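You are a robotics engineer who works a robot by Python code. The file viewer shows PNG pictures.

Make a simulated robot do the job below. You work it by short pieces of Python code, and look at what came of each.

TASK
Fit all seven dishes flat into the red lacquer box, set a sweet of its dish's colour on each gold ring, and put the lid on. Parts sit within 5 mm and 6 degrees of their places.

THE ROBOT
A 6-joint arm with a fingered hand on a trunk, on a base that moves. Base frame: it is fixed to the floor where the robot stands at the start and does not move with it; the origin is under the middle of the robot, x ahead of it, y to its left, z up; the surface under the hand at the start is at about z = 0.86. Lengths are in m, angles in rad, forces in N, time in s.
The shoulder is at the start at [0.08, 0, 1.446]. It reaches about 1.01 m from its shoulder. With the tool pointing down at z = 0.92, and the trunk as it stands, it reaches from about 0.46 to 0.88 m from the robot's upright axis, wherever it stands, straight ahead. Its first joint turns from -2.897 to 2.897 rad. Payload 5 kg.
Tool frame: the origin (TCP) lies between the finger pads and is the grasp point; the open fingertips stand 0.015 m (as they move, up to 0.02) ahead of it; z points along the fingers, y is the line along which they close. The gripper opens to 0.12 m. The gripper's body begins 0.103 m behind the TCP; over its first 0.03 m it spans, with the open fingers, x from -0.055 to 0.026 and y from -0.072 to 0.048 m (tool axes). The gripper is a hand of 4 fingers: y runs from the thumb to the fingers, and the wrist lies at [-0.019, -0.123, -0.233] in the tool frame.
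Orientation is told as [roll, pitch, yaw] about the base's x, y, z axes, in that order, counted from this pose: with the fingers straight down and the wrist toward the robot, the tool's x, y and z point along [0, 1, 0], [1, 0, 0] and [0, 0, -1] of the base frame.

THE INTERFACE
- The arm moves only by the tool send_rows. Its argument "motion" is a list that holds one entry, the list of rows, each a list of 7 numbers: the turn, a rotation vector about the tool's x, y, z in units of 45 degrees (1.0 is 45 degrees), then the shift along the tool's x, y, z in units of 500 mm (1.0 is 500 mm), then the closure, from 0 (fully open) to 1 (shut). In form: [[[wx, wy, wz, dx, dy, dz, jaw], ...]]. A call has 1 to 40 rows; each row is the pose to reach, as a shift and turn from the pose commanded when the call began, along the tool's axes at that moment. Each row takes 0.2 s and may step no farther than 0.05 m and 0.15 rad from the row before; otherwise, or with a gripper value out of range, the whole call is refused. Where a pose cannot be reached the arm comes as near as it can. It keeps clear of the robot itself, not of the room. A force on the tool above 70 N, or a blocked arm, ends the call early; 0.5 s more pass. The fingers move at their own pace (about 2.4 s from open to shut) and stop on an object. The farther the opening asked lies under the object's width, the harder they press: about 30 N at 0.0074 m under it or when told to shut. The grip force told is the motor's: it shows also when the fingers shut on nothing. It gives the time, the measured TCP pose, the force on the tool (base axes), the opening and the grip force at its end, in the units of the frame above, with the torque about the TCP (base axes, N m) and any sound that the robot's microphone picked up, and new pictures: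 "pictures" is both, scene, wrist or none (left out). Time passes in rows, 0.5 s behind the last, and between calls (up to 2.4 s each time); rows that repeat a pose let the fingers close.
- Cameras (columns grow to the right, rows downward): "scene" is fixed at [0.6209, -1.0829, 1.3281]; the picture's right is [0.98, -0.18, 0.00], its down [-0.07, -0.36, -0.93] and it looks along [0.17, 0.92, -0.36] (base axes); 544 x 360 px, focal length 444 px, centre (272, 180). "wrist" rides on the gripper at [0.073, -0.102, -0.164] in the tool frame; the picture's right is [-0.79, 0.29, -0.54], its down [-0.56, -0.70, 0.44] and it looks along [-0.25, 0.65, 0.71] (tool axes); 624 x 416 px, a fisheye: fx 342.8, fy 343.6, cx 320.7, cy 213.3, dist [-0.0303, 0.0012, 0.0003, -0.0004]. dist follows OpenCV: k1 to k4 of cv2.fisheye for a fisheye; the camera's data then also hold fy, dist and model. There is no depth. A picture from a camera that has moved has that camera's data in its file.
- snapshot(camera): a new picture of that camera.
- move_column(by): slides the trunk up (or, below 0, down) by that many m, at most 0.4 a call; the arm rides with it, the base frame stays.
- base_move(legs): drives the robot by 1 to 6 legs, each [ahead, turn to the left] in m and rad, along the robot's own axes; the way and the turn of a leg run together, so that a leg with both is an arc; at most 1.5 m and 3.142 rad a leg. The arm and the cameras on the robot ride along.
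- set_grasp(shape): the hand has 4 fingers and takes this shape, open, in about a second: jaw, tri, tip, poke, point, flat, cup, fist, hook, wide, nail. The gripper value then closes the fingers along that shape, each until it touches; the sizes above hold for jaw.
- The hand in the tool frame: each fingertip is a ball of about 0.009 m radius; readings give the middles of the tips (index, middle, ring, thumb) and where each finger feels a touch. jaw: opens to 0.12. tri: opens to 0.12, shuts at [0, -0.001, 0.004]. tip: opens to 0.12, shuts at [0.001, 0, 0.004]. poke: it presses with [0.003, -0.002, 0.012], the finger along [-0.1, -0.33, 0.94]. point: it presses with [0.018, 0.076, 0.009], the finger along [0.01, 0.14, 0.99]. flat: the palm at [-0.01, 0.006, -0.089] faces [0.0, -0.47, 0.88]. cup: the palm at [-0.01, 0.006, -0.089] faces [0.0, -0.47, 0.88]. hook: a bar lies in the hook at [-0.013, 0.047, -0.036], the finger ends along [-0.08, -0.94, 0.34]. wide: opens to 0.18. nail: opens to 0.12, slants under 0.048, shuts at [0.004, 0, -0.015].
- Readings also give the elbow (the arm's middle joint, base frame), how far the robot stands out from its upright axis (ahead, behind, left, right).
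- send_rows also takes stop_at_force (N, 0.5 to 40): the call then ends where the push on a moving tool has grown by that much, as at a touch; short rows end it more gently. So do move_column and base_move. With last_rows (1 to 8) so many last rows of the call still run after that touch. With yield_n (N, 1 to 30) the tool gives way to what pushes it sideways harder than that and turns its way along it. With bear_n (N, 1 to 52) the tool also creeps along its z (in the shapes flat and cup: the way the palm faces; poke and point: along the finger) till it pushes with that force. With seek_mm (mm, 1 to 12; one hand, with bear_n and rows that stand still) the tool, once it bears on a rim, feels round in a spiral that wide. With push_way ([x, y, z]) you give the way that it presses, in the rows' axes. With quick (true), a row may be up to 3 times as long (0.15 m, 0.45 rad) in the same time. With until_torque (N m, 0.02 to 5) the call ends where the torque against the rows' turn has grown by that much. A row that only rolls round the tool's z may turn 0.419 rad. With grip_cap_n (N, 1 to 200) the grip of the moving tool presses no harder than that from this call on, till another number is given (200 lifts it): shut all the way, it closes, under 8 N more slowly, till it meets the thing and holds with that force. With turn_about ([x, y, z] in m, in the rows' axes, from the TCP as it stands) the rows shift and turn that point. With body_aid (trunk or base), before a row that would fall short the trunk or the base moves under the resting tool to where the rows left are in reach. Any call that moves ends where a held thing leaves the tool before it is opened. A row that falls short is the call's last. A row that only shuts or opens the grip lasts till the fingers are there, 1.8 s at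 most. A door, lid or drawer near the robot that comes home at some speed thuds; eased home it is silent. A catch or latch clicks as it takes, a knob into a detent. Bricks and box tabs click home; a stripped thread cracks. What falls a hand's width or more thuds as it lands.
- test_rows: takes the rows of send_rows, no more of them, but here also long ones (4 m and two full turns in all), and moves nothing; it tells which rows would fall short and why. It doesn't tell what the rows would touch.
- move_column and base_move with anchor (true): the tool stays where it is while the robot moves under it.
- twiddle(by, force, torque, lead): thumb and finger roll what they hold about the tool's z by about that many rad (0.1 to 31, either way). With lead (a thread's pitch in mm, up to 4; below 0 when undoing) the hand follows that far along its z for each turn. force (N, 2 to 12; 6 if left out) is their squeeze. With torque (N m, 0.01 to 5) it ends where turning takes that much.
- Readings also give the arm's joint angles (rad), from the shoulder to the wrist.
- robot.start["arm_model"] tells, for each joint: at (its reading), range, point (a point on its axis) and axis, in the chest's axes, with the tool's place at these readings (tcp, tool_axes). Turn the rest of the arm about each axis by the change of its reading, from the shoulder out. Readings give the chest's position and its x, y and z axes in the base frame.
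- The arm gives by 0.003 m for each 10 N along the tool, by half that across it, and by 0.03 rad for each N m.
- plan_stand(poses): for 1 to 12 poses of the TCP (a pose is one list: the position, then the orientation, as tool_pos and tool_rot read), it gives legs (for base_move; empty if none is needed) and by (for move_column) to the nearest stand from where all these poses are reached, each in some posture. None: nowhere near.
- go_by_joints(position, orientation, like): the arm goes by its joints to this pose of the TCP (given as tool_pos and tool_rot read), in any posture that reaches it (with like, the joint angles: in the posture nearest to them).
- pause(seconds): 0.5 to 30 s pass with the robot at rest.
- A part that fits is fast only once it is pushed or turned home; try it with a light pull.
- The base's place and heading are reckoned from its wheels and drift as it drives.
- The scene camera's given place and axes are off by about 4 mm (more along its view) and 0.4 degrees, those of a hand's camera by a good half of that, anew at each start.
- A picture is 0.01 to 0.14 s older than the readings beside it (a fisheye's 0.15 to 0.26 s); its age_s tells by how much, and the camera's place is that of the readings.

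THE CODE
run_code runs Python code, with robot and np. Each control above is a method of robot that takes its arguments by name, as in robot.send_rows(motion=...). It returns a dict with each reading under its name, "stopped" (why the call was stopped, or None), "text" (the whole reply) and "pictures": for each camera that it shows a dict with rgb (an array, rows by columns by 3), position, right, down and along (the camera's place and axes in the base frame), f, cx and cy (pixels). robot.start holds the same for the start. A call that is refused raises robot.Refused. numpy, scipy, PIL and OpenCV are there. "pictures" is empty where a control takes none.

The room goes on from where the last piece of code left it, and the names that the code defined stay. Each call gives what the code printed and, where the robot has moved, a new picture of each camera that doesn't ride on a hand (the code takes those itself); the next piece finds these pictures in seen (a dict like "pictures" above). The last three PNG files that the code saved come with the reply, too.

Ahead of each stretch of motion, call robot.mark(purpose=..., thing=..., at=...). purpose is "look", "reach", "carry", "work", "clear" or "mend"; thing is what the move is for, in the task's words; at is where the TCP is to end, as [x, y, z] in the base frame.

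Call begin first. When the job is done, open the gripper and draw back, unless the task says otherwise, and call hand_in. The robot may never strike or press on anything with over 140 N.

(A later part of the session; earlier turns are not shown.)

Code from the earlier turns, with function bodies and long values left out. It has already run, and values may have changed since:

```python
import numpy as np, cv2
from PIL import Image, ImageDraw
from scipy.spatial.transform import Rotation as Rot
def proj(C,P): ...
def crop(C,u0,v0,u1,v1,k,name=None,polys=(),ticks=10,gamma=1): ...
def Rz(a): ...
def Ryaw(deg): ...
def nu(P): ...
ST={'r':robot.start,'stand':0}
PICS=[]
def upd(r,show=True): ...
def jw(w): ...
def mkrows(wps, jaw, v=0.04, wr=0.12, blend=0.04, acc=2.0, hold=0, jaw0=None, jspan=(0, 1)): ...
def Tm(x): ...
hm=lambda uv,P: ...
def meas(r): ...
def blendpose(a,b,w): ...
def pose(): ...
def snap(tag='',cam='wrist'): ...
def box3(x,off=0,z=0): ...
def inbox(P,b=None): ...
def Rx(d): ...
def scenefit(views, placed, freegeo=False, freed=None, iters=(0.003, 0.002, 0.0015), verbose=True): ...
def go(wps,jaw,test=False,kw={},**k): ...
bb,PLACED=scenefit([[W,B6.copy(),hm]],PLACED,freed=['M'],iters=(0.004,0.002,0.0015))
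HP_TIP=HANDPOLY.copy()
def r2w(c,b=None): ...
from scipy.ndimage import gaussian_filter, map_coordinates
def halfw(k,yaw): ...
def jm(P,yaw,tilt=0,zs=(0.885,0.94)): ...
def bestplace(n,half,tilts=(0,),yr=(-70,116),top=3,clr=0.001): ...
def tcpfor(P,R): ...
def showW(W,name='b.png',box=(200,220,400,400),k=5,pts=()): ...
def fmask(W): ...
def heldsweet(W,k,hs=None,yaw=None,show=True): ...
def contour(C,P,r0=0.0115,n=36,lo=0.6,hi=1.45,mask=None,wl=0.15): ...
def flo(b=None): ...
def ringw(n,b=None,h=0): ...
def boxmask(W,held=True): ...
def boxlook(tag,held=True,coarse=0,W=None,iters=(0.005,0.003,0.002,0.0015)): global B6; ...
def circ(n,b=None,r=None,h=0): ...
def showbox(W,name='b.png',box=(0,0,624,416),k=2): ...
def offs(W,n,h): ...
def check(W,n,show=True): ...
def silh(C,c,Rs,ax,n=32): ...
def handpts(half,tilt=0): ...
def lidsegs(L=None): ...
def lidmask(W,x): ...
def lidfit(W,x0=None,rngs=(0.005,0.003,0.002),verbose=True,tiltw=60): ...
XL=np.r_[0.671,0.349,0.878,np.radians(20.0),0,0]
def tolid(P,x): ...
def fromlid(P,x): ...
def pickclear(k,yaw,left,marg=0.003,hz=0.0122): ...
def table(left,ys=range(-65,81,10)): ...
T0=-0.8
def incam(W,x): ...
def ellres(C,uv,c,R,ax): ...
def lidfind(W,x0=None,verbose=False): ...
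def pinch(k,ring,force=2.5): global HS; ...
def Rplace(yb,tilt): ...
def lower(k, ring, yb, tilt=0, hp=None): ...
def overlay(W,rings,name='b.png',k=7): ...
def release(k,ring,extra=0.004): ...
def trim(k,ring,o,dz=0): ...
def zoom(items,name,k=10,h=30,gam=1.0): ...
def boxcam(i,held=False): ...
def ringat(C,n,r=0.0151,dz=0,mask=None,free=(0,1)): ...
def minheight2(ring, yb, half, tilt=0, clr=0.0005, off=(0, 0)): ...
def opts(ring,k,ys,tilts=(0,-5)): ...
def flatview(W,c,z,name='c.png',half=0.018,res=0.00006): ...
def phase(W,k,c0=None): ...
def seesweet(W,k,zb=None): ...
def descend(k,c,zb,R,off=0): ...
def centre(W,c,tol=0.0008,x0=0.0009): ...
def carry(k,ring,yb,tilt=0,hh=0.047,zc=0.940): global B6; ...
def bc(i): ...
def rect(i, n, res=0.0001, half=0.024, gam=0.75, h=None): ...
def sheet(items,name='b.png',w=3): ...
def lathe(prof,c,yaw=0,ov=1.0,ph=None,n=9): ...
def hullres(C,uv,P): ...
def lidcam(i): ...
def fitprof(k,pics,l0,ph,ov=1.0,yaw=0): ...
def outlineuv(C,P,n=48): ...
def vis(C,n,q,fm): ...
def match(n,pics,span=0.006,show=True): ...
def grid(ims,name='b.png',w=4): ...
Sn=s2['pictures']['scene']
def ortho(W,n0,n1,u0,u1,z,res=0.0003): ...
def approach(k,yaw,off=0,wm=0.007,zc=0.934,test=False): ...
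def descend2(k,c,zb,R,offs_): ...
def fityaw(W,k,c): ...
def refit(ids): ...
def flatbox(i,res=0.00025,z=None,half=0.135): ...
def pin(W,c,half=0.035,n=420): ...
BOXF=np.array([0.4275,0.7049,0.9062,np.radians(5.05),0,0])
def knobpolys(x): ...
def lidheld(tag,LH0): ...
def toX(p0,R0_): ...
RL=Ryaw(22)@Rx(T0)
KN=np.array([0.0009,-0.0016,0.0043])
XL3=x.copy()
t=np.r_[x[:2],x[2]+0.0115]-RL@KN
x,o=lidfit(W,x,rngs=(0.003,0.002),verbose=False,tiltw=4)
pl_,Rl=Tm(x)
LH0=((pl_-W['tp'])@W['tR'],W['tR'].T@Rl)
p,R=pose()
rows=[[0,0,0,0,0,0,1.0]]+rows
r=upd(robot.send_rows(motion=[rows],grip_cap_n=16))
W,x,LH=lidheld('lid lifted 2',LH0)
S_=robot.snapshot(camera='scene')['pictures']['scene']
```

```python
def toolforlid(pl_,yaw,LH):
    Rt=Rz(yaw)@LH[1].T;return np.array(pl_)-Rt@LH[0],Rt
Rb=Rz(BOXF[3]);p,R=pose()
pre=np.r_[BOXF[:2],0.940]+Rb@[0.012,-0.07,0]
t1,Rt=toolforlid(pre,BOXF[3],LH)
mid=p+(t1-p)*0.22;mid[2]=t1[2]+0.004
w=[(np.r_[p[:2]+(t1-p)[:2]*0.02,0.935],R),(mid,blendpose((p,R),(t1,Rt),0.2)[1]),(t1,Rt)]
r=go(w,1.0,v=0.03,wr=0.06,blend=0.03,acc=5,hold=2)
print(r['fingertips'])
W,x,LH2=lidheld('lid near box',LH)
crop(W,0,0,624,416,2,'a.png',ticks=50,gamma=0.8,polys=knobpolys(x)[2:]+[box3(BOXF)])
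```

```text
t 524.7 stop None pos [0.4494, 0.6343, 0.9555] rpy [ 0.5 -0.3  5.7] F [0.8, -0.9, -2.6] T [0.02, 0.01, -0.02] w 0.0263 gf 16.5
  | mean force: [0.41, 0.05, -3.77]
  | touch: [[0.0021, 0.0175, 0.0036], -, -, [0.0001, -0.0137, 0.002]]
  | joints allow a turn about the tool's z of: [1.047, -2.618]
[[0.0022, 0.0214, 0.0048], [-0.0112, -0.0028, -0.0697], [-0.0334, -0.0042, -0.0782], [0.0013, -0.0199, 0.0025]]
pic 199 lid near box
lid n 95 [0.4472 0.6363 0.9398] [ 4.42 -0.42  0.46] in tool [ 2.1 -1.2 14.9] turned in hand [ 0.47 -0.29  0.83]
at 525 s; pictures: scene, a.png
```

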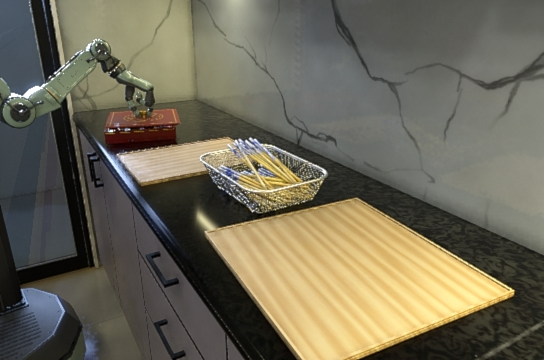

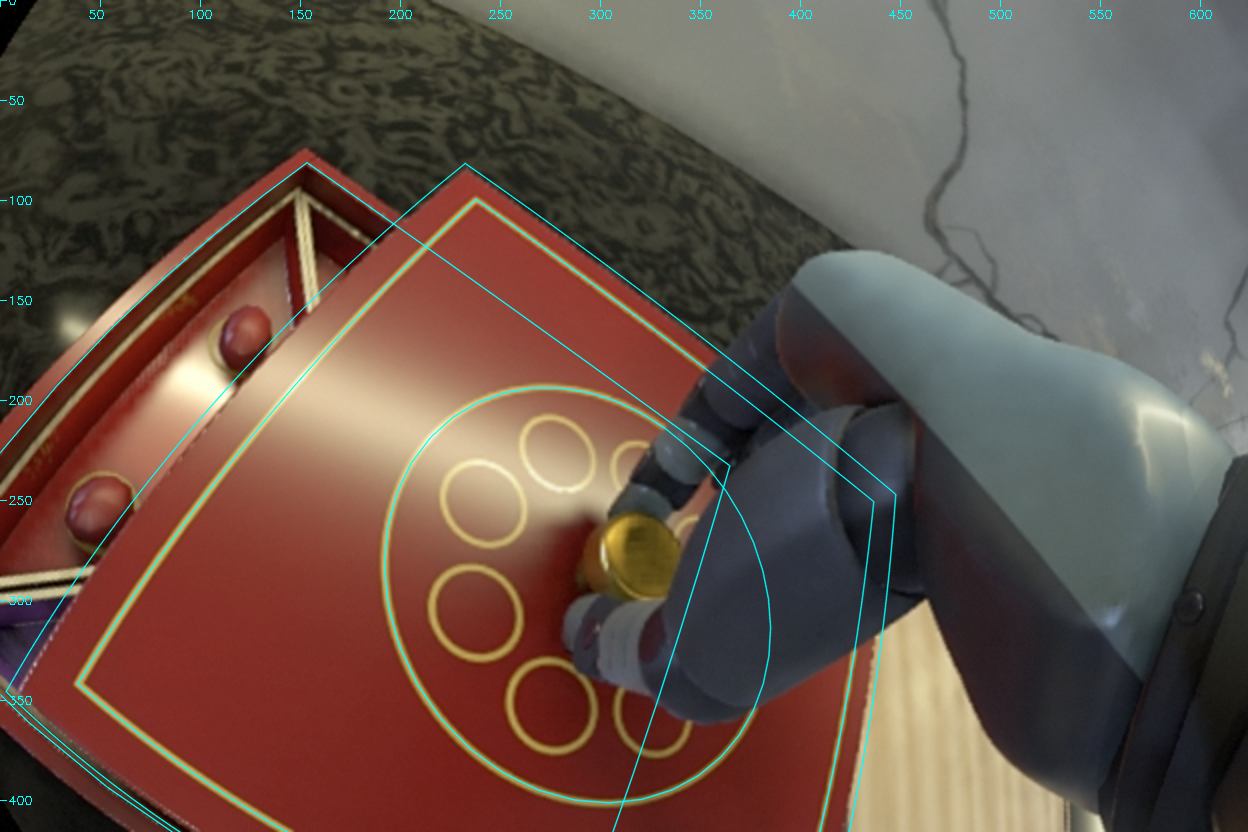

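```python
def lidpoly(W,x,h=0.1285):
    p,R=Tm(x);sq=np.array([[-1,-1],[1,-1],[1,1],[-1,1],[-1,-1]],float);t=np.linspace(0,4,81);S_=np.c_[np.interp(t,range(5),sq[:,0]),np.interp(t,range(5),sq[:,1])]
    return proj(W,p+np.c_[S_*h,np.zeros(81)]@R.T).astype(np.float32)
pp=lidpoly(W,x);bm=boxmask(W,False)
mk=lambda uv,P=None: bm(uv,P) or cv2.pointPolygonTest(pp,(float(uv[0]),float(uv[1])),True)>-1
bb,_=scenefit([[W,BOXF.copy(),mk]],PLACED,freed=[],iters=(0.004,0.003,0.002,0.0015),verbose=True);Bn=bb[0]
pl_,Rl=Tm(x);print('lid in box frame',np.round(inbox(pl_,Bn)*1e3,1),np.round(np.degrees(Rot.from_matrix(Tm(Bn)[1].T@Rl).as_rotvec()),2))
crop(W,0,50,260,416,4,'a.png',ticks=50,gamma=0.8,polys=[box3(Bn)]+[circ(n) for n in []])
# the lid's true half size
for sgn,axn in ((1,1),(-1,0),(1,0)):
    hs_=np.arange(0.118,0.134,0.0002);prof=[]
    for h in hs_:
        s=np.linspace(0.03,0.1,30) if axn==0 else np.linspace(-0.09,0.09,30);L_=np.zeros((30,3));L_[:,axn]=sgn*h;L_[:,1-axn]=s
        uv=proj(PICS[198],Tm(toX(PICS[198]['tp']+PICS[198]['tR']@LH[0],PICS[198]['tR']@LH[1]))[0]+L_@(PICS[198]['tR']@LH[1]).T)
        prof.append(map_coordinates(PICS[198]['rgb'].astype(float)@[1,-1.5,0],[uv[:,1],uv[:,0]],order=1,mode='nearest').mean())
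    g_=np.gradient(prof);print(sgn,axn,'edge at %.4f'%hs_[np.argmin(g_)])
```

```text
box [0.4274 0.7051 0.9048] [5.04 0.06 0.03] {'box': 28, 'A': 33, 'B': 10, 'M': 0, 'P': 3, 'S1': 0, 'S2': 0, 'Q': 0}
  A [ 1.6 80.8] -90.0
  B [78.6 -0.4] 180.02
  M [-80.7 -80.4] -89.69
  P [-90.4  31.3] 89.81
  S1 [ 59.3 -98.2] -90.47
  S2 [-39.6  -0.8] -90.1
  Q [ -1.  -58.9] 90.4
  mad 0.072 Li 0.2404 dz 0.0135
lid in box frame [ 13.7 -70.2  35.1] [-0.44  0.47 -0.62]
1 1 edge at 0.1258
-1 0 edge at 0.1260
1 0 edge at 0.1244
at 525 s; pictures: a.png
```

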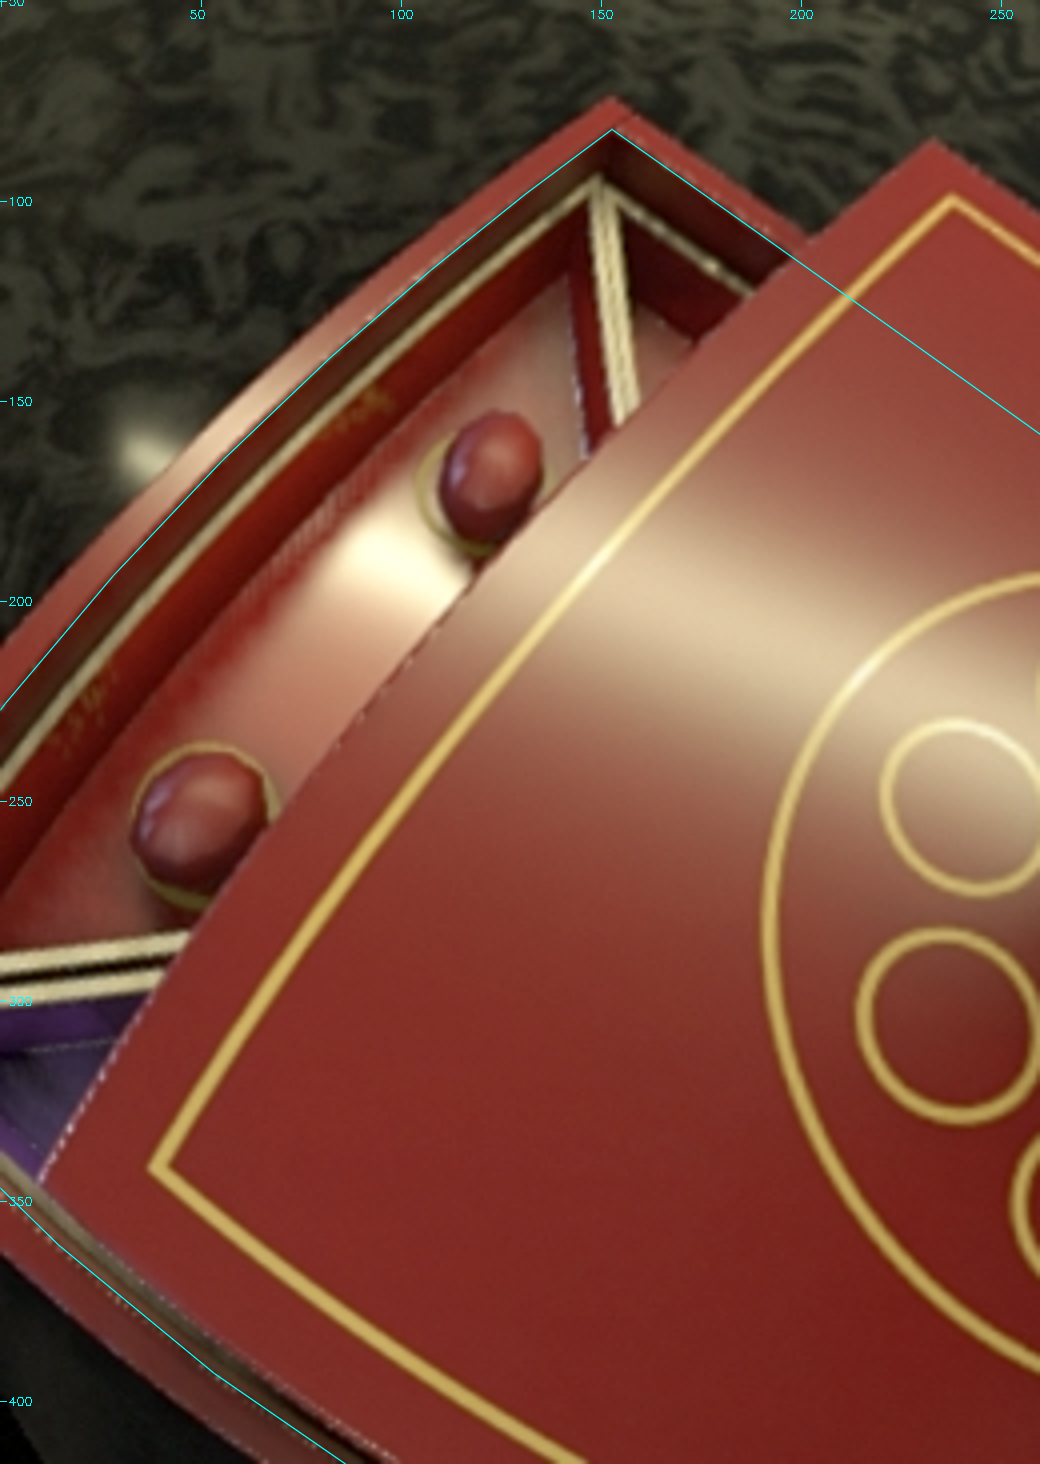

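```python
BOXL=np.array([0.4274,0.7051,0.9050,np.radians(5.04),0,0])
t2,Rt=toolforlid(np.r_[BOXL[:2],0.9255],BOXL[3],LH2);p,R=pose()
r=go([(t2+[0,0,0.010],Rt),(t2,Rt)],1.0,v=0.018,wr=0.03,blend=0.012,acc=3,hold=2)
W,x,LH3=lidheld('lid over box',LH2)
print('raw pose',np.round(W['raw'][0],4),'meas',np.round(W['meas'][0],4),'est',np.round(W['tp'],4),'target',np.round(t2,4))
print('lid in box',np.round(inbox(x[:3],BOXL)*1e3,1),np.round(np.degrees(Rot.from_matrix(Tm(BOXL)[1].T@Tm(x)[1]).as_rotvec()),2))
def boxouter(b,h=0.12825):
    return lidpoly3(b,h)
def lidpoly3(x,h):
    p,R=Tm(x);sq=np.array([[-1,-1],[1,-1],[1,1],[-1,1],[-1,-1]],float);t=np.linspace(0,4,81);S_=np.c_[np.interp(t,range(5),sq[:,0]),np.interp(t,range(5),sq[:,1])]
    return p+np.c_[S_*h,np.zeros(81)]@R.T
crop(W,0,0,624,416,2,'a.png',ticks=50,gamma=0.8,polys=[boxouter(BOXL)])
S_=robot.snapshot(camera='scene')['pictures']['scene'];Image.fromarray(cv2.resize(S_['rgb'][85:155,90:195],None,fx=12,fy=12,interpolation=cv2.INTER_CUBIC)).save('b.png')
```

```text
t 526.8 stop None pos [0.4268, 0.7039, 0.9403] rpy [ 1.  -0.8  6.1] F [0.2, 0.5, -3.9] T [0.01, 0.03, 0.02] w 0.0263 gf 15.7
  | mean force: [-0.16, 0.22, -3.62]
  | touch: [[0.0023, 0.0179, 0.0042], -, -, [0.0002, -0.0138, 0.0021]]
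  | joints allow a turn about the tool's z of: [1.571, -2.443]
pic 200 lid over box
lid n 95 [0.4268 0.7052 0.9256] [ 5.96 -0.18 -0.14] in tool [ 1.7 -1.2 14.9] turned in hand [-0.11 -0.26 -0.97]
raw pose [0.4276 0.704  0.941 ] meas [0.4268 0.7039 0.9403] est [0.428  0.7034 0.9405] target [0.4286 0.7029 0.9404]
lid in box [-0.6  0.2 20.6] [-0.2  -0.12  0.92]
at 527 s; pictures: scene, a.png, b.png
```

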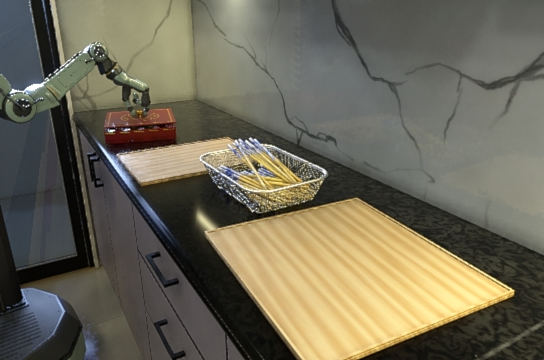

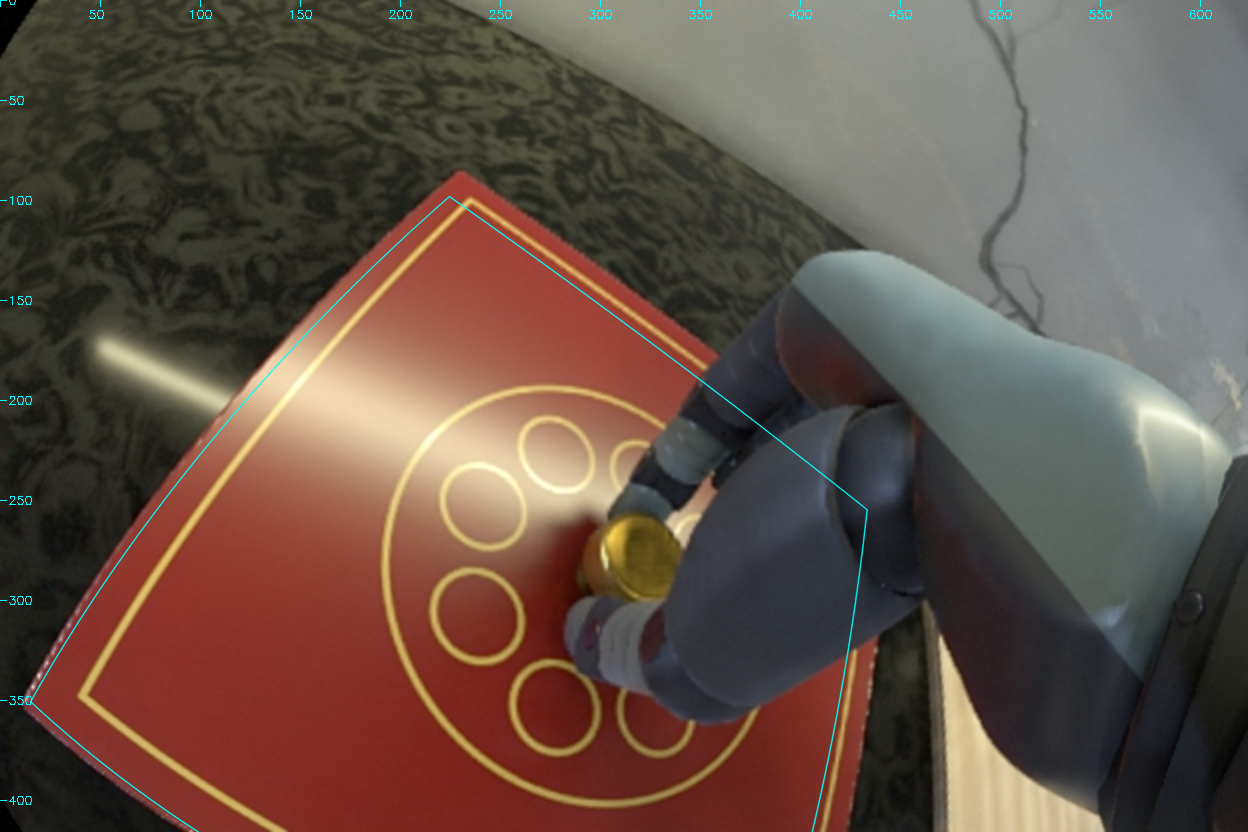

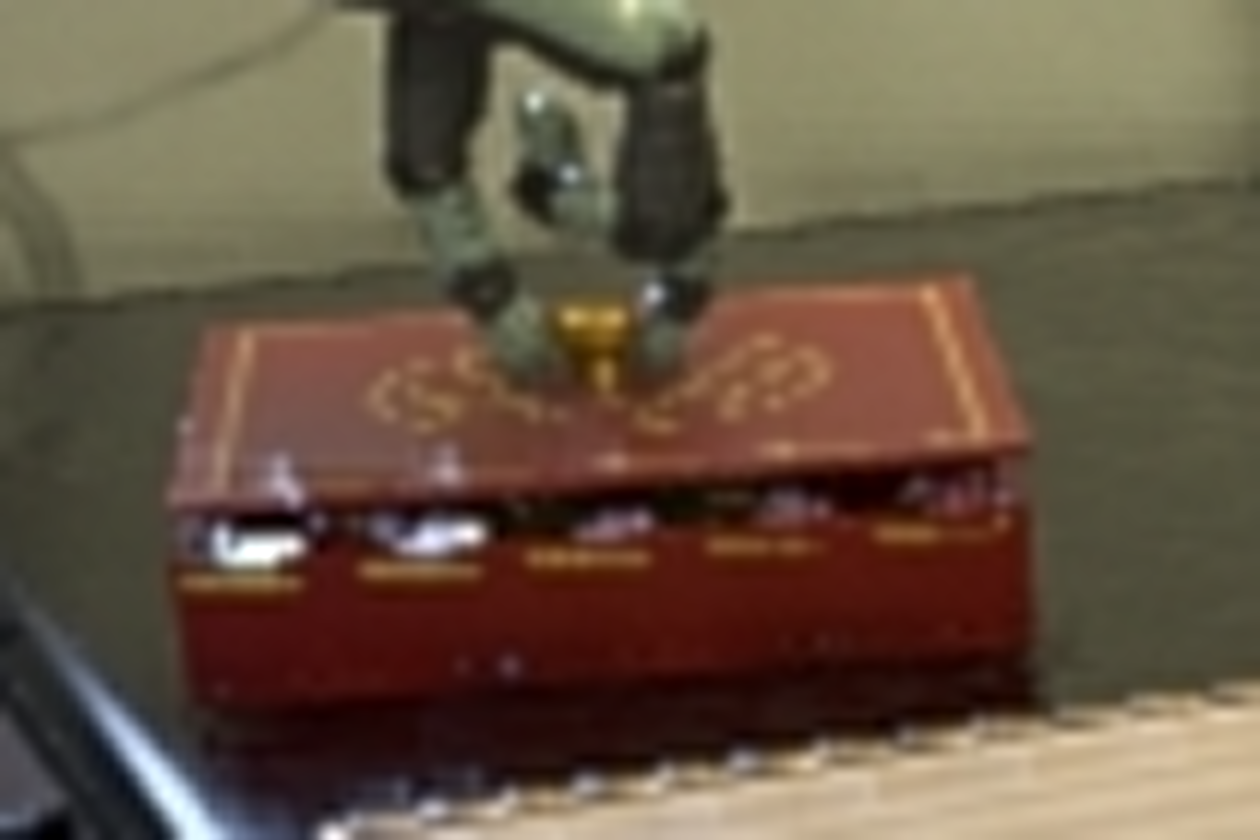

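```python
tA,Rt=toolforlid(np.r_[BOXL[:2],0.9205],BOXL[3]+np.radians(0.2),LH3);tB=tA.copy();tB[2]-=0.0145
r=go([(tA,Rt),(tB,Rt)],1.0,v=0.002,wr=0.006,blend=0.002,acc=1,hold=1,kw=dict(stop_at_force=3))
W,x,LH4=lidheld('lid down',LH3)
print('lid in box',np.round(inbox(x[:3],BOXL)*1e3,1),np.round(np.degrees(Rot.from_matrix(Tm(BOXL)[1].T@Tm(x)[1]).as_rotvec()),2))
crop(W,0,0,624,416,2,'a.png',ticks=50,gamma=0.8,polys=[boxouter(BOXL)])
S_=robot.snapshot(camera='scene')['pictures']['scene'];Image.fromarray(cv2.resize(S_['rgb'][85:155,90:195],None,fx=12,fy=12,interpolation=cv2.INTER_CUBIC)).save('b.png')
```

```text
t 529.2 stop stopped in row 9: the force on the tool changed by as much as was asked; the commanded pose now lies on the row's line, as far along as the tool got pos [0.4285, 0.7032, 0.9288] rpy [ 1.1 -0.6  5. ] F [-0.4, -0.3, -2.8] T [0.01, 0.06, 0.03] w 0.0259 gf 15.8
  | touch: [[0.0018, 0.0175, 0.0046], -, -, [-0.0007, -0.015, 0.003]]
  | joints allow a turn about the tool's z of: [1.571, -2.269]
  | stopped in row 9: the force on the tool changed by as much as was asked; the commanded pose now lies on the row's line, as far along as the tool got
pic 201 lid down
lid n 94 [0.4272 0.7044 0.9142] [ 4.99 -0.02  0.04] in tool [ 1.9 -1.7 14.9] turned in hand [-0.04  0.07 -0.13]
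lid in box [-0.2 -0.7  9.2] [-0.02  0.04 -0.05]
at 529 s; pictures: scene, a.png, b.png
```

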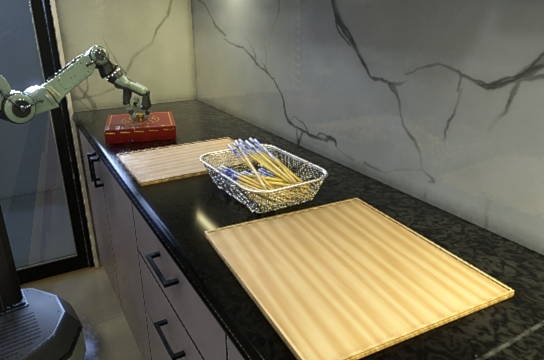

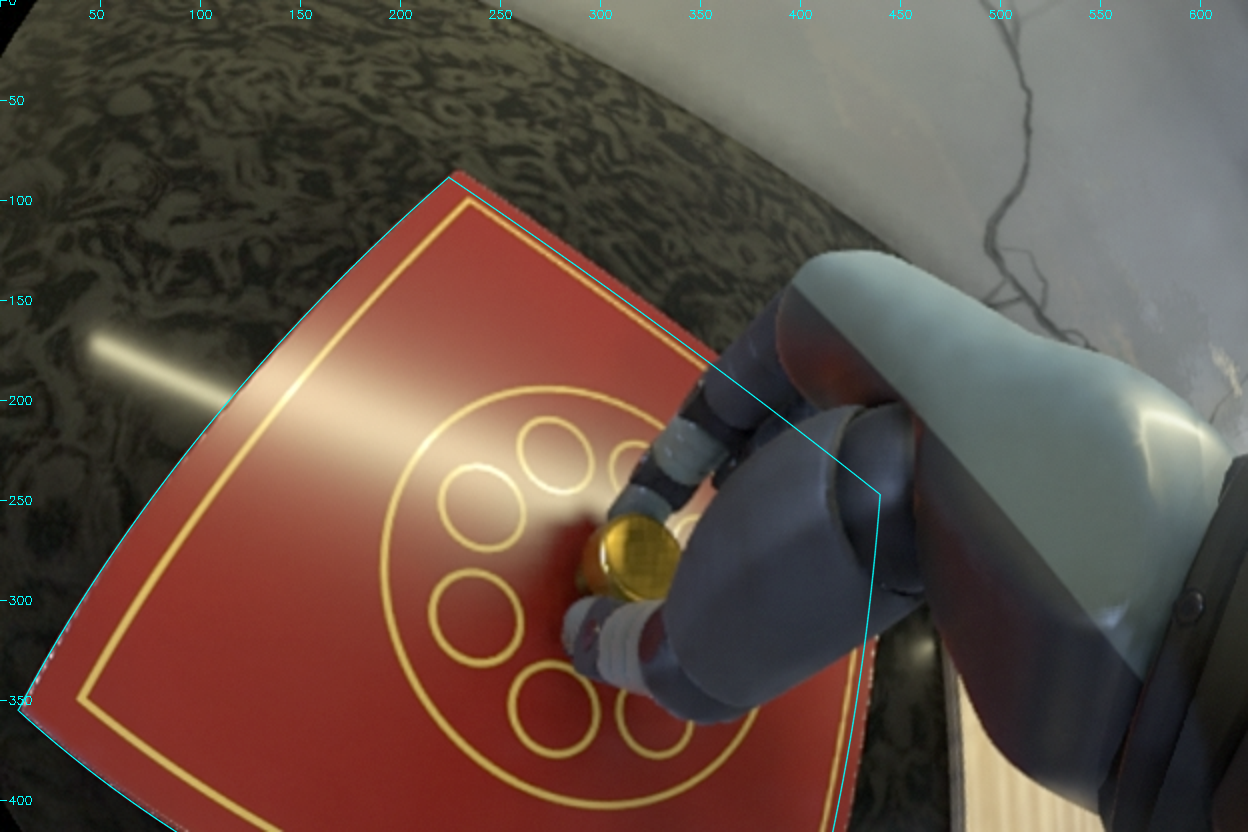

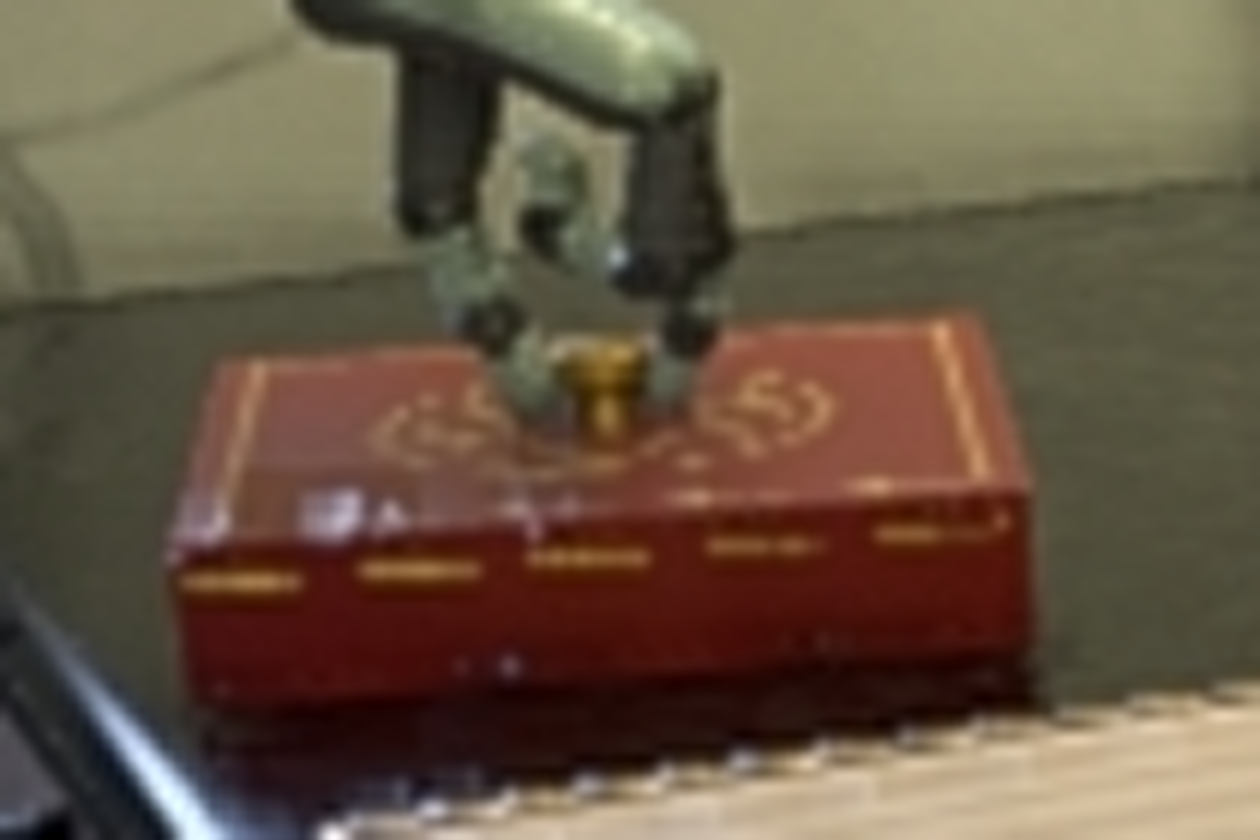

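```python
p,R=pose();robot.mark(purpose='work',thing='lid',at=[float(p[0]),float(p[1]),float(p[2]-0.002)])
r=upd(robot.send_rows(motion=[[[0,0,0,0,0,0,1.0]]*6],bear_n=10));ST['cmd']=meas(r);ST['gain']=0.6
W,x,LH5=lidheld('lid pressed',LH4)
print('lid in box',np.round(inbox(x[:3],BOXL)*1e3,1),np.round(np.degrees(Rot.from_matrix(Tm(BOXL)[1].T@Tm(x)[1]).as_rotvec()),2))
S2_=robot.snapshot(camera='scene')['pictures']['scene'];Image.fromarray(np.vstack([cv2.resize(s_['rgb'][105:150,90:195],None,fx=12,fy=12,interpolation=cv2.INTER_CUBIC) for s_ in (S_,S2_)])).save('b.png')
```

```text
t 530.5 stop None pos [0.4286, 0.7032, 0.9287] rpy [ 1.4 -0.6  5.2] F [-2.0, -1.3, 5.6] T [0.04, 0.2, 0.0] w 0.0259 gf 16.1
  | mean force: [-1.74, -0.64, 4.46]
  | touch: [[0.0026, 0.0178, 0.0054], -, -, [0.0024, -0.0183, 0.0058]]
  | joints allow a turn about the tool's z of: [1.571, -2.269]
pic 202 lid pressed
lid n 94 [0.4271 0.7047 0.9138] [5.08 0.05 0.14] in tool [ 1.8 -1.7 14.8] turned in hand [ 0.12 -0.21  0.02]
lid in box [-0.4 -0.4  8.8] [0.06 0.13 0.04]
at 531 s; pictures: scene, b.png
```

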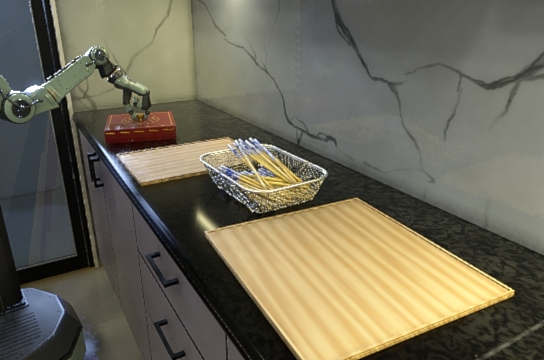

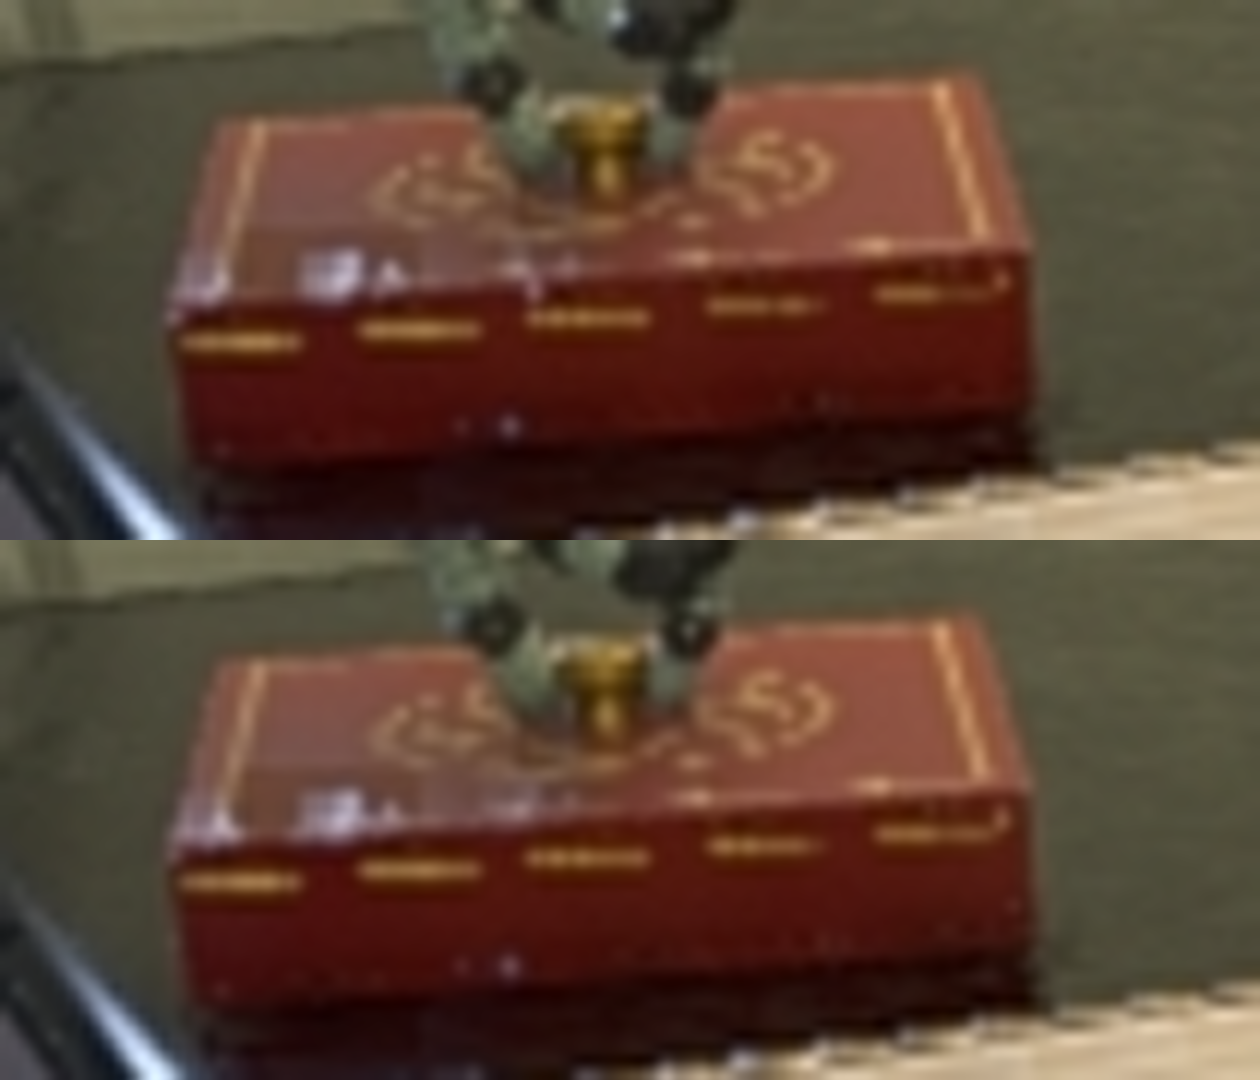

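```python
def sideview(W,x,axn,sgn,h=0.1252,s0=-0.06,s1=0.06,z0=-0.02,z1=0.006,res=0.0001):
    p,R=Tm(x);s=np.arange(s0,s1,res);z=np.arange(z1,z0,-res);S__,Z=np.meshgrid(s,z);L_=np.zeros(S__.shape+(3,));L_[...,axn]=sgn*h;L_[...,1-axn]=S__;L_[...,2]=Z
    uv=proj(W,p+L_.reshape(-1,3)@R.T).astype(np.float32).reshape(len(z),len(s),2)
    im=cv2.remap(W['rgb'],uv[...,0],uv[...,1],cv2.INTER_CUBIC);im=(255*(im/255.)**0.6).astype(np.uint8)
    for zz in np.arange(0,z0,-0.002):
        y=int((z1-zz)/res);cv2.line(im,(0,y),(25,y),(0,255,255),1);cv2.putText(im,'%d'%round(zz*1e3),(28,y+4),0,0.4,(0,255,255),1)
    return im
ims=[]
for j,axn,sgn,s0 in ((184,1,1,-0.06),(146,0,-1,-0.06),(112,0,-1,0.005),(153,0,-1,-0.02),(134,0,-1,0.005)):
    Wj=PICS[j];xj,o=lidfind(Wj,XL);cam=inbox(Wj['position'],xj);im=sideview(Wj,xj,axn,sgn,s0=s0,s1=s0+0.12)
    cv2.putText(im,'%d cam %s'%(j,np.round(cam,2)),(100,15),0,0.5,(0,255,255),1);ims.append(im[:,:1200])
Image.fromarray(np.vstack(ims)).save('a.png')
```

```text
at 531 s; pictures: a.png
```

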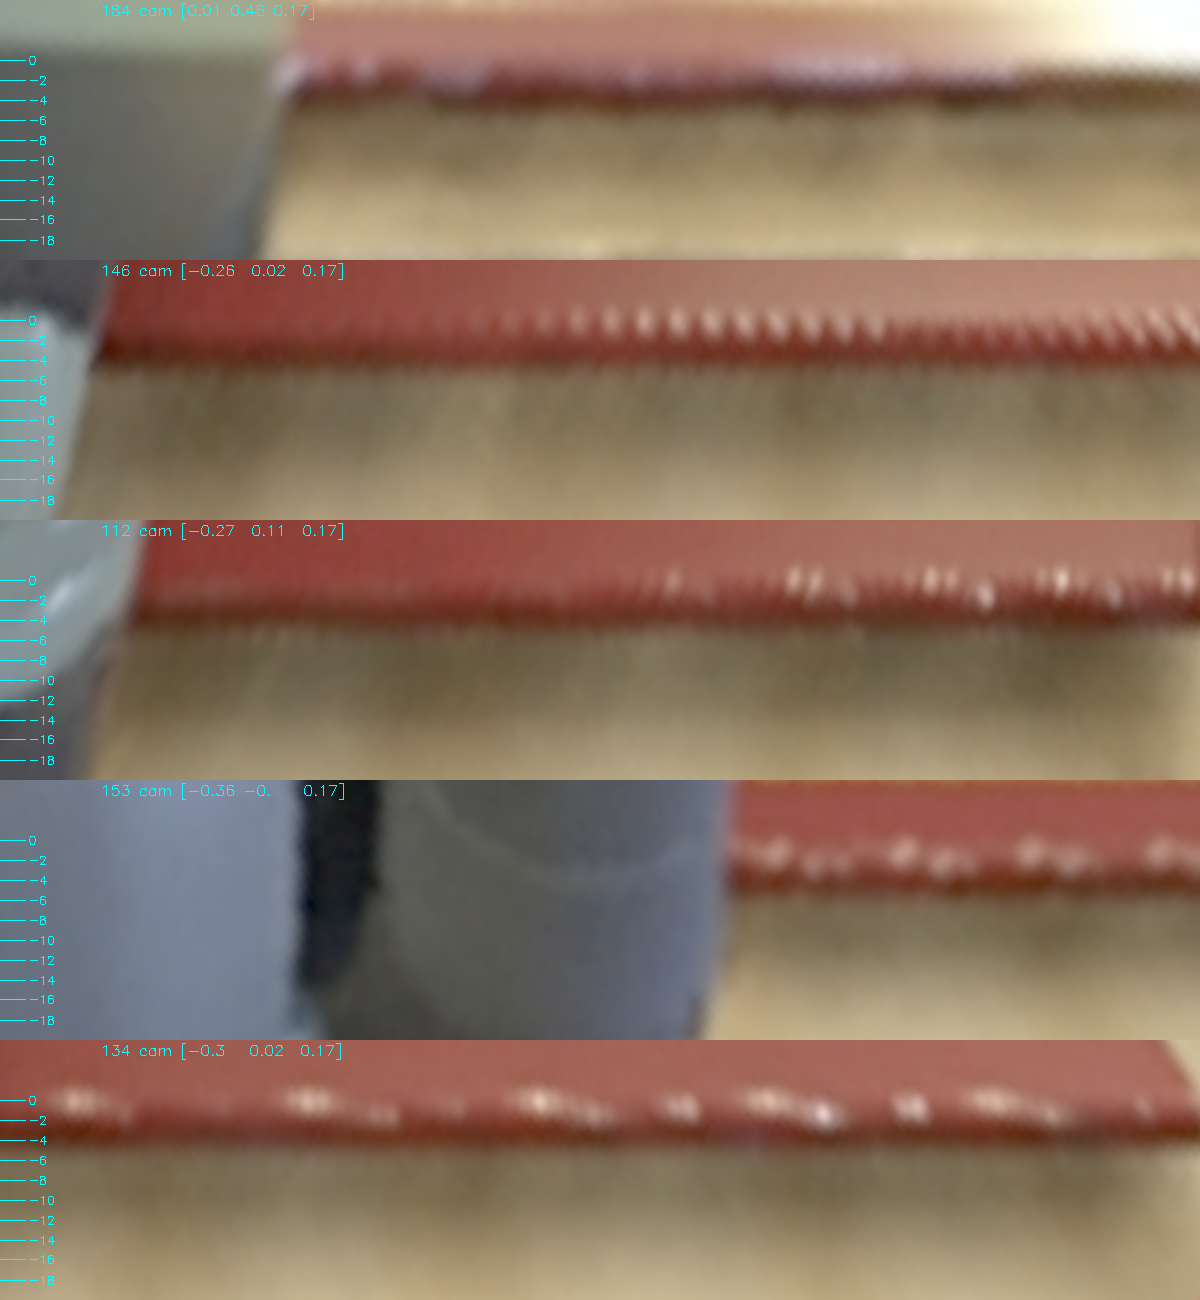

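```python
cand=[]
for j in range(len(PICS)):
    Wj=PICS[j]
    if 'tp' not in Wj or j<85: continue
    cam=inbox(Wj['position'],BOXL)
    for axn,sgn in ((1,-1),(0,-1),(0,1),(1,1)):
        if cam[axn]*sgn>0.2:
            L_=np.zeros((5,3));L_[:,axn]=sgn*0.128;L_[:,1-axn]=np.linspace(-0.1,0.1,5);P_w=Tm(BOXL)[0]+L_@Tm(BOXL)[1].T
            ok=[(5<q[0]<618 and 5<q[1]<410 and not hm(q,None) and (P-Wj['position'])@Wj['along']>0.05) for q,P in zip(proj(Wj,P_w),P_w)]
            if sum(ok)>=3: cand.append((round(float(cam[axn]*sgn),3),j,axn,sgn,sum(ok),Wj['tag']))
cand.sort();print(cand)
ims=[]
for c_ in [cand[i] for i in np.linspace(0,len(cand)-1,5).astype(int)]:
    Wj=PICS[c_[1]];im=sideview(Wj,BOXL,c_[2],c_[3],h=0.1282,s0=-0.14,s1=0.14,z0=-0.055,z1=0.012,res=0.0002)
    cv2.putText(im,'%s cam %s'%(c_,np.round(inbox(Wj['position'],BOXL),2)),(100,15),0,0.5,(0,255,255),1);ims.append(im[:,:1400])
Image.fromarray(np.vstack(ims)).save('a.png')
```

```text
[(0.29, 114, 1, -1, np.int64(3), 'creep r4'), (0.328, 166, 1, -1, np.int64(5), 'down w1'), (0.329, 165, 1, -1, np.int64(5), 'low w1'), (0.329, 167, 1, -1, np.int64(5), 'lifted w1'), (0.401, 160, 1, -1, np.int64(5), 'down o1'), (0.401, 161, 1, -1, np.int64(5), 'lifted o1'), (0.404, 159, 1, -1, np.int64(5), 'low o1'), (0.41, 173, 1, -1, np.int64(3), 'low r3'), (0.414, 155, 1, -1, np.int64(5), 'creep p1'), (0.417, 175, 1, -1, np.int64(3), 'centred'), (0.417, 176, 1, -1, np.int64(3), 'lifted r3'), (0.418, 174, 1, -1, np.int64(3), 'down r3'), (0.447, 141, 1, -1, np.int64(4), 'creep p2')]
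at 531 s; pictures: a.png
```

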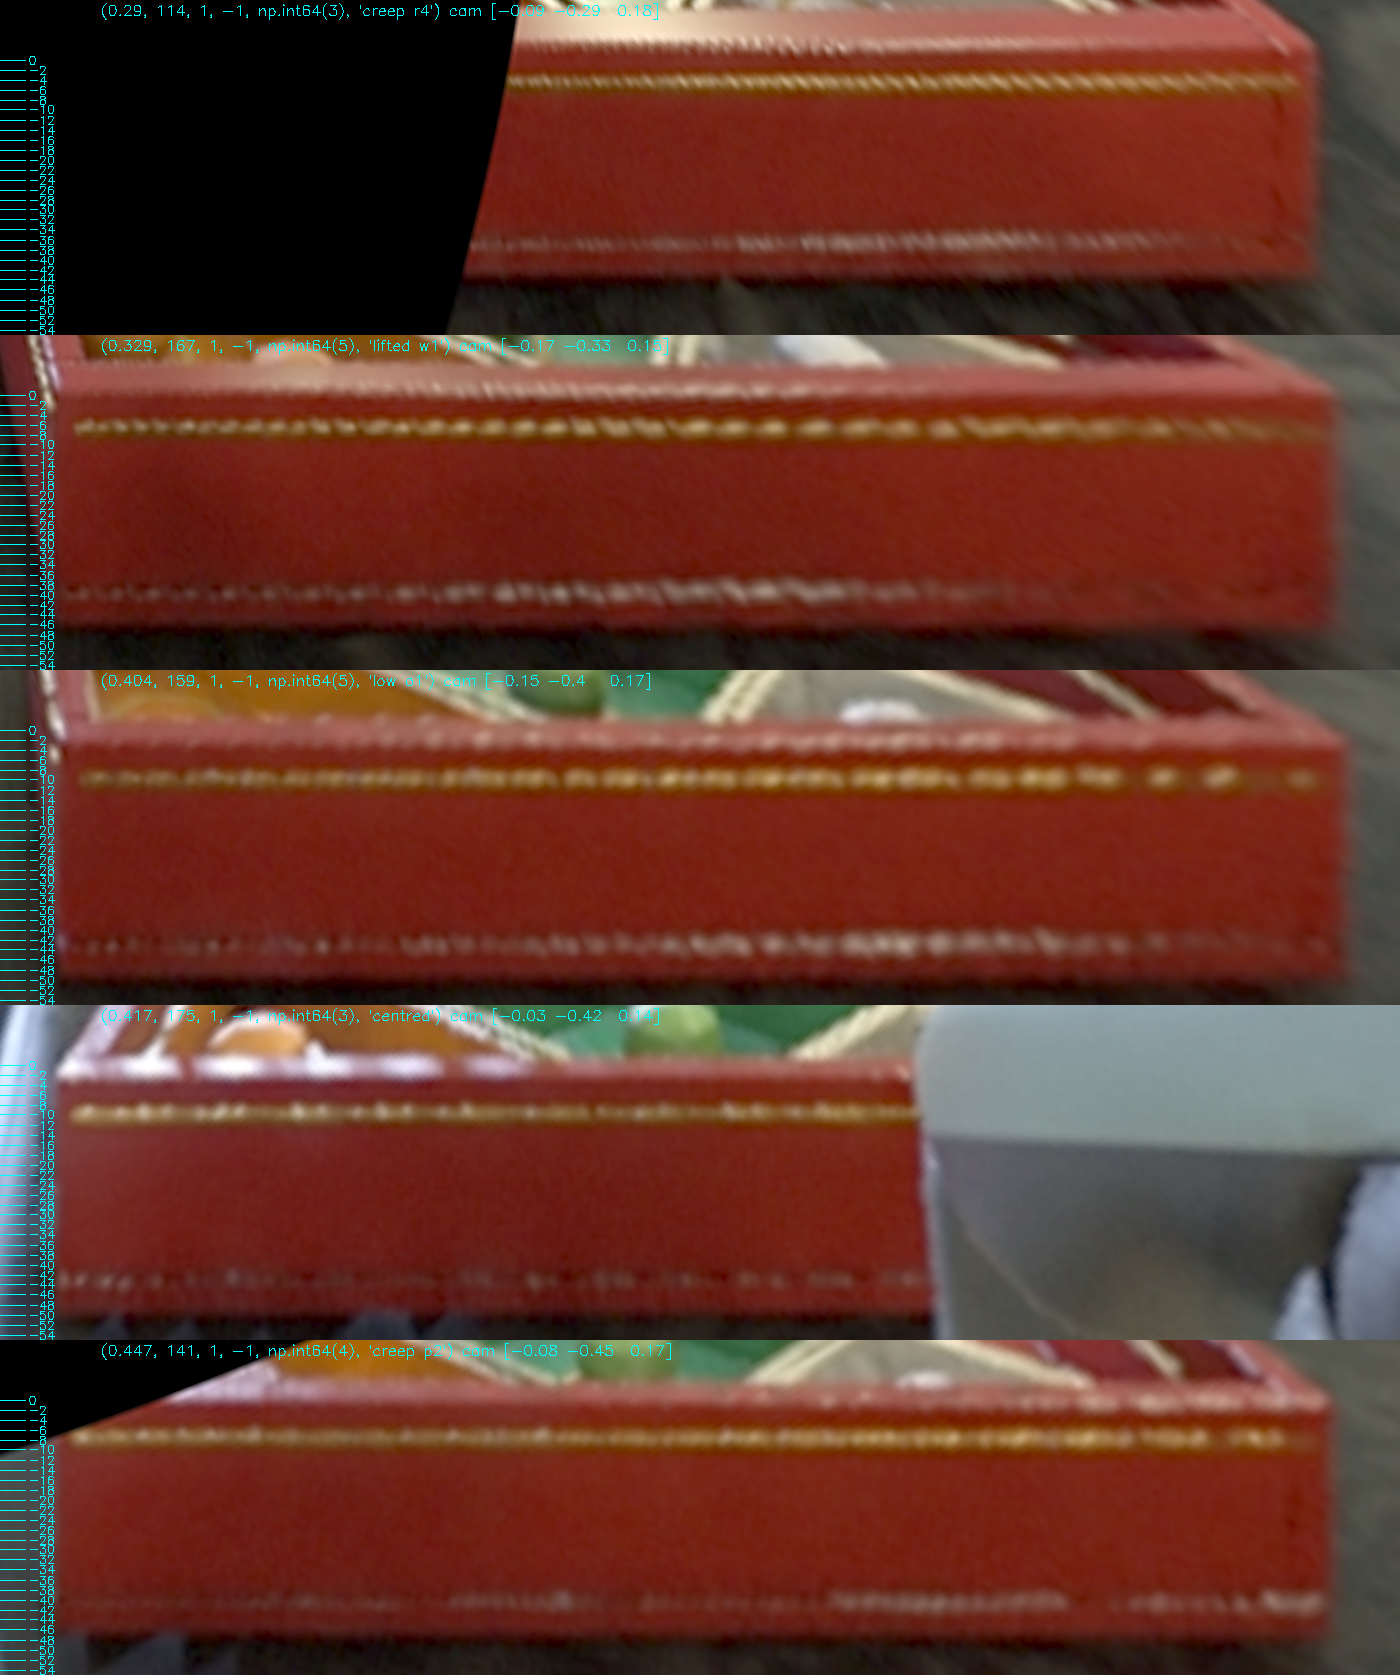

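```python
def wallprof(C,z0=-0.06,z1=0.03,s0=-0.02,s1=0.115):
    p,R=Tm(BOXL);s=np.arange(s0,s1,0.0005);z=np.arange(z1,z0,-0.0002);S__,Z=np.meshgrid(s,z);L_=np.stack([S__,np.full_like(S__,-0.1282),Z],-1)
    uv=proj(C,p+L_.reshape(-1,3)@R.T).astype(np.float32).reshape(len(z),len(s),2)
    return z,cv2.remap(C['rgb'],uv[...,0],uv[...,1],cv2.INTER_LINEAR).astype(float)
Sx=[dict(robot.snapshot(camera='scene')['pictures']['scene']) for _ in range(3)]
ims=[]
for nm,Cs in (('no lid',[Sn]),('lid',Sx)):
    z,im=wallprof(Cs[0]);im=np.mean([wallprof(C_)[1] for C_ in Cs],0);pr=im.mean(1);ims.append(np.repeat(pr[:,None],200,1));ims.append(im)
    g=pr[:,1];yel=pr[:,1]-pr[:,2];i0=np.argmax(yel*(z<0.005)*(z>-0.025));wv=np.clip(yel[i0-20:i0+21]-yel[i0-20:i0+21].min(),0,None)**2;zs=(z[i0-20:i0+21]*wv).sum()/wv.sum()
    print(nm,'stripe at %.1f'%(zs*1e3));print([(round((zz-zs)*1e3),int(a[0]),int(a[1]),int(a[2])) for zz,a in list(zip(z,pr))[max(i0-110,0):i0+5:5]])
Image.fromarray(cv2.resize((255*(np.hstack(ims)/255.)**0.6).astype(np.uint8),None,fx=1.5,fy=1.5)).save('a.png')
```

```text
no lid stripe at -7.5
[(22, 125, 78, 66), (21, 125, 79, 67), (20, 122, 77, 65), (19, 117, 75, 62), (18, 115, 75, 61), (17, 115, 76, 63), (16, 116, 78, 64), (15, 114, 77, 64), (14, 115, 78, 65), (13, 117, 79, 67), (12, 119, 81, 69), (11, 122, 82, 71), (10, 119, 78, 66), (9, 114, 71, 59), (8, 108, 63, 52), (7, 101, 54, 42), (6, 94, 46, 32), (5, 89, 41, 25), (4, 88, 38, 21), (3, 90, 40, 21), (2, 96, 45, 25), (1, 101, 50, 28), (0, 101, 50, 28)]
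lid stripe at -6.7
[(22, 129, 77, 58), (21, 130, 78, 59), (20, 132, 79, 61), (19, 135, 82, 64), (18, 139, 86, 68), (17, 142, 89, 71), (16, 142, 89, 72), (15, 139, 85, 68), (14, 131, 77, 60), (13, 121, 66, 51), (12, 111, 56, 40), (11, 101, 46, 31), (10, 94, 38, 23), (9, 88, 33, 17), (8, 85, 29, 13), (7, 84, 29, 12), (6, 86, 31, 12), (5, 88, 34, 13), (4, 91, 38, 15), (3, 97, 45, 20), (2, 105, 53, 26), (1, 112, 61, 33), (0, 115, 64, 36)]
at 531 s; pictures: a.png
```

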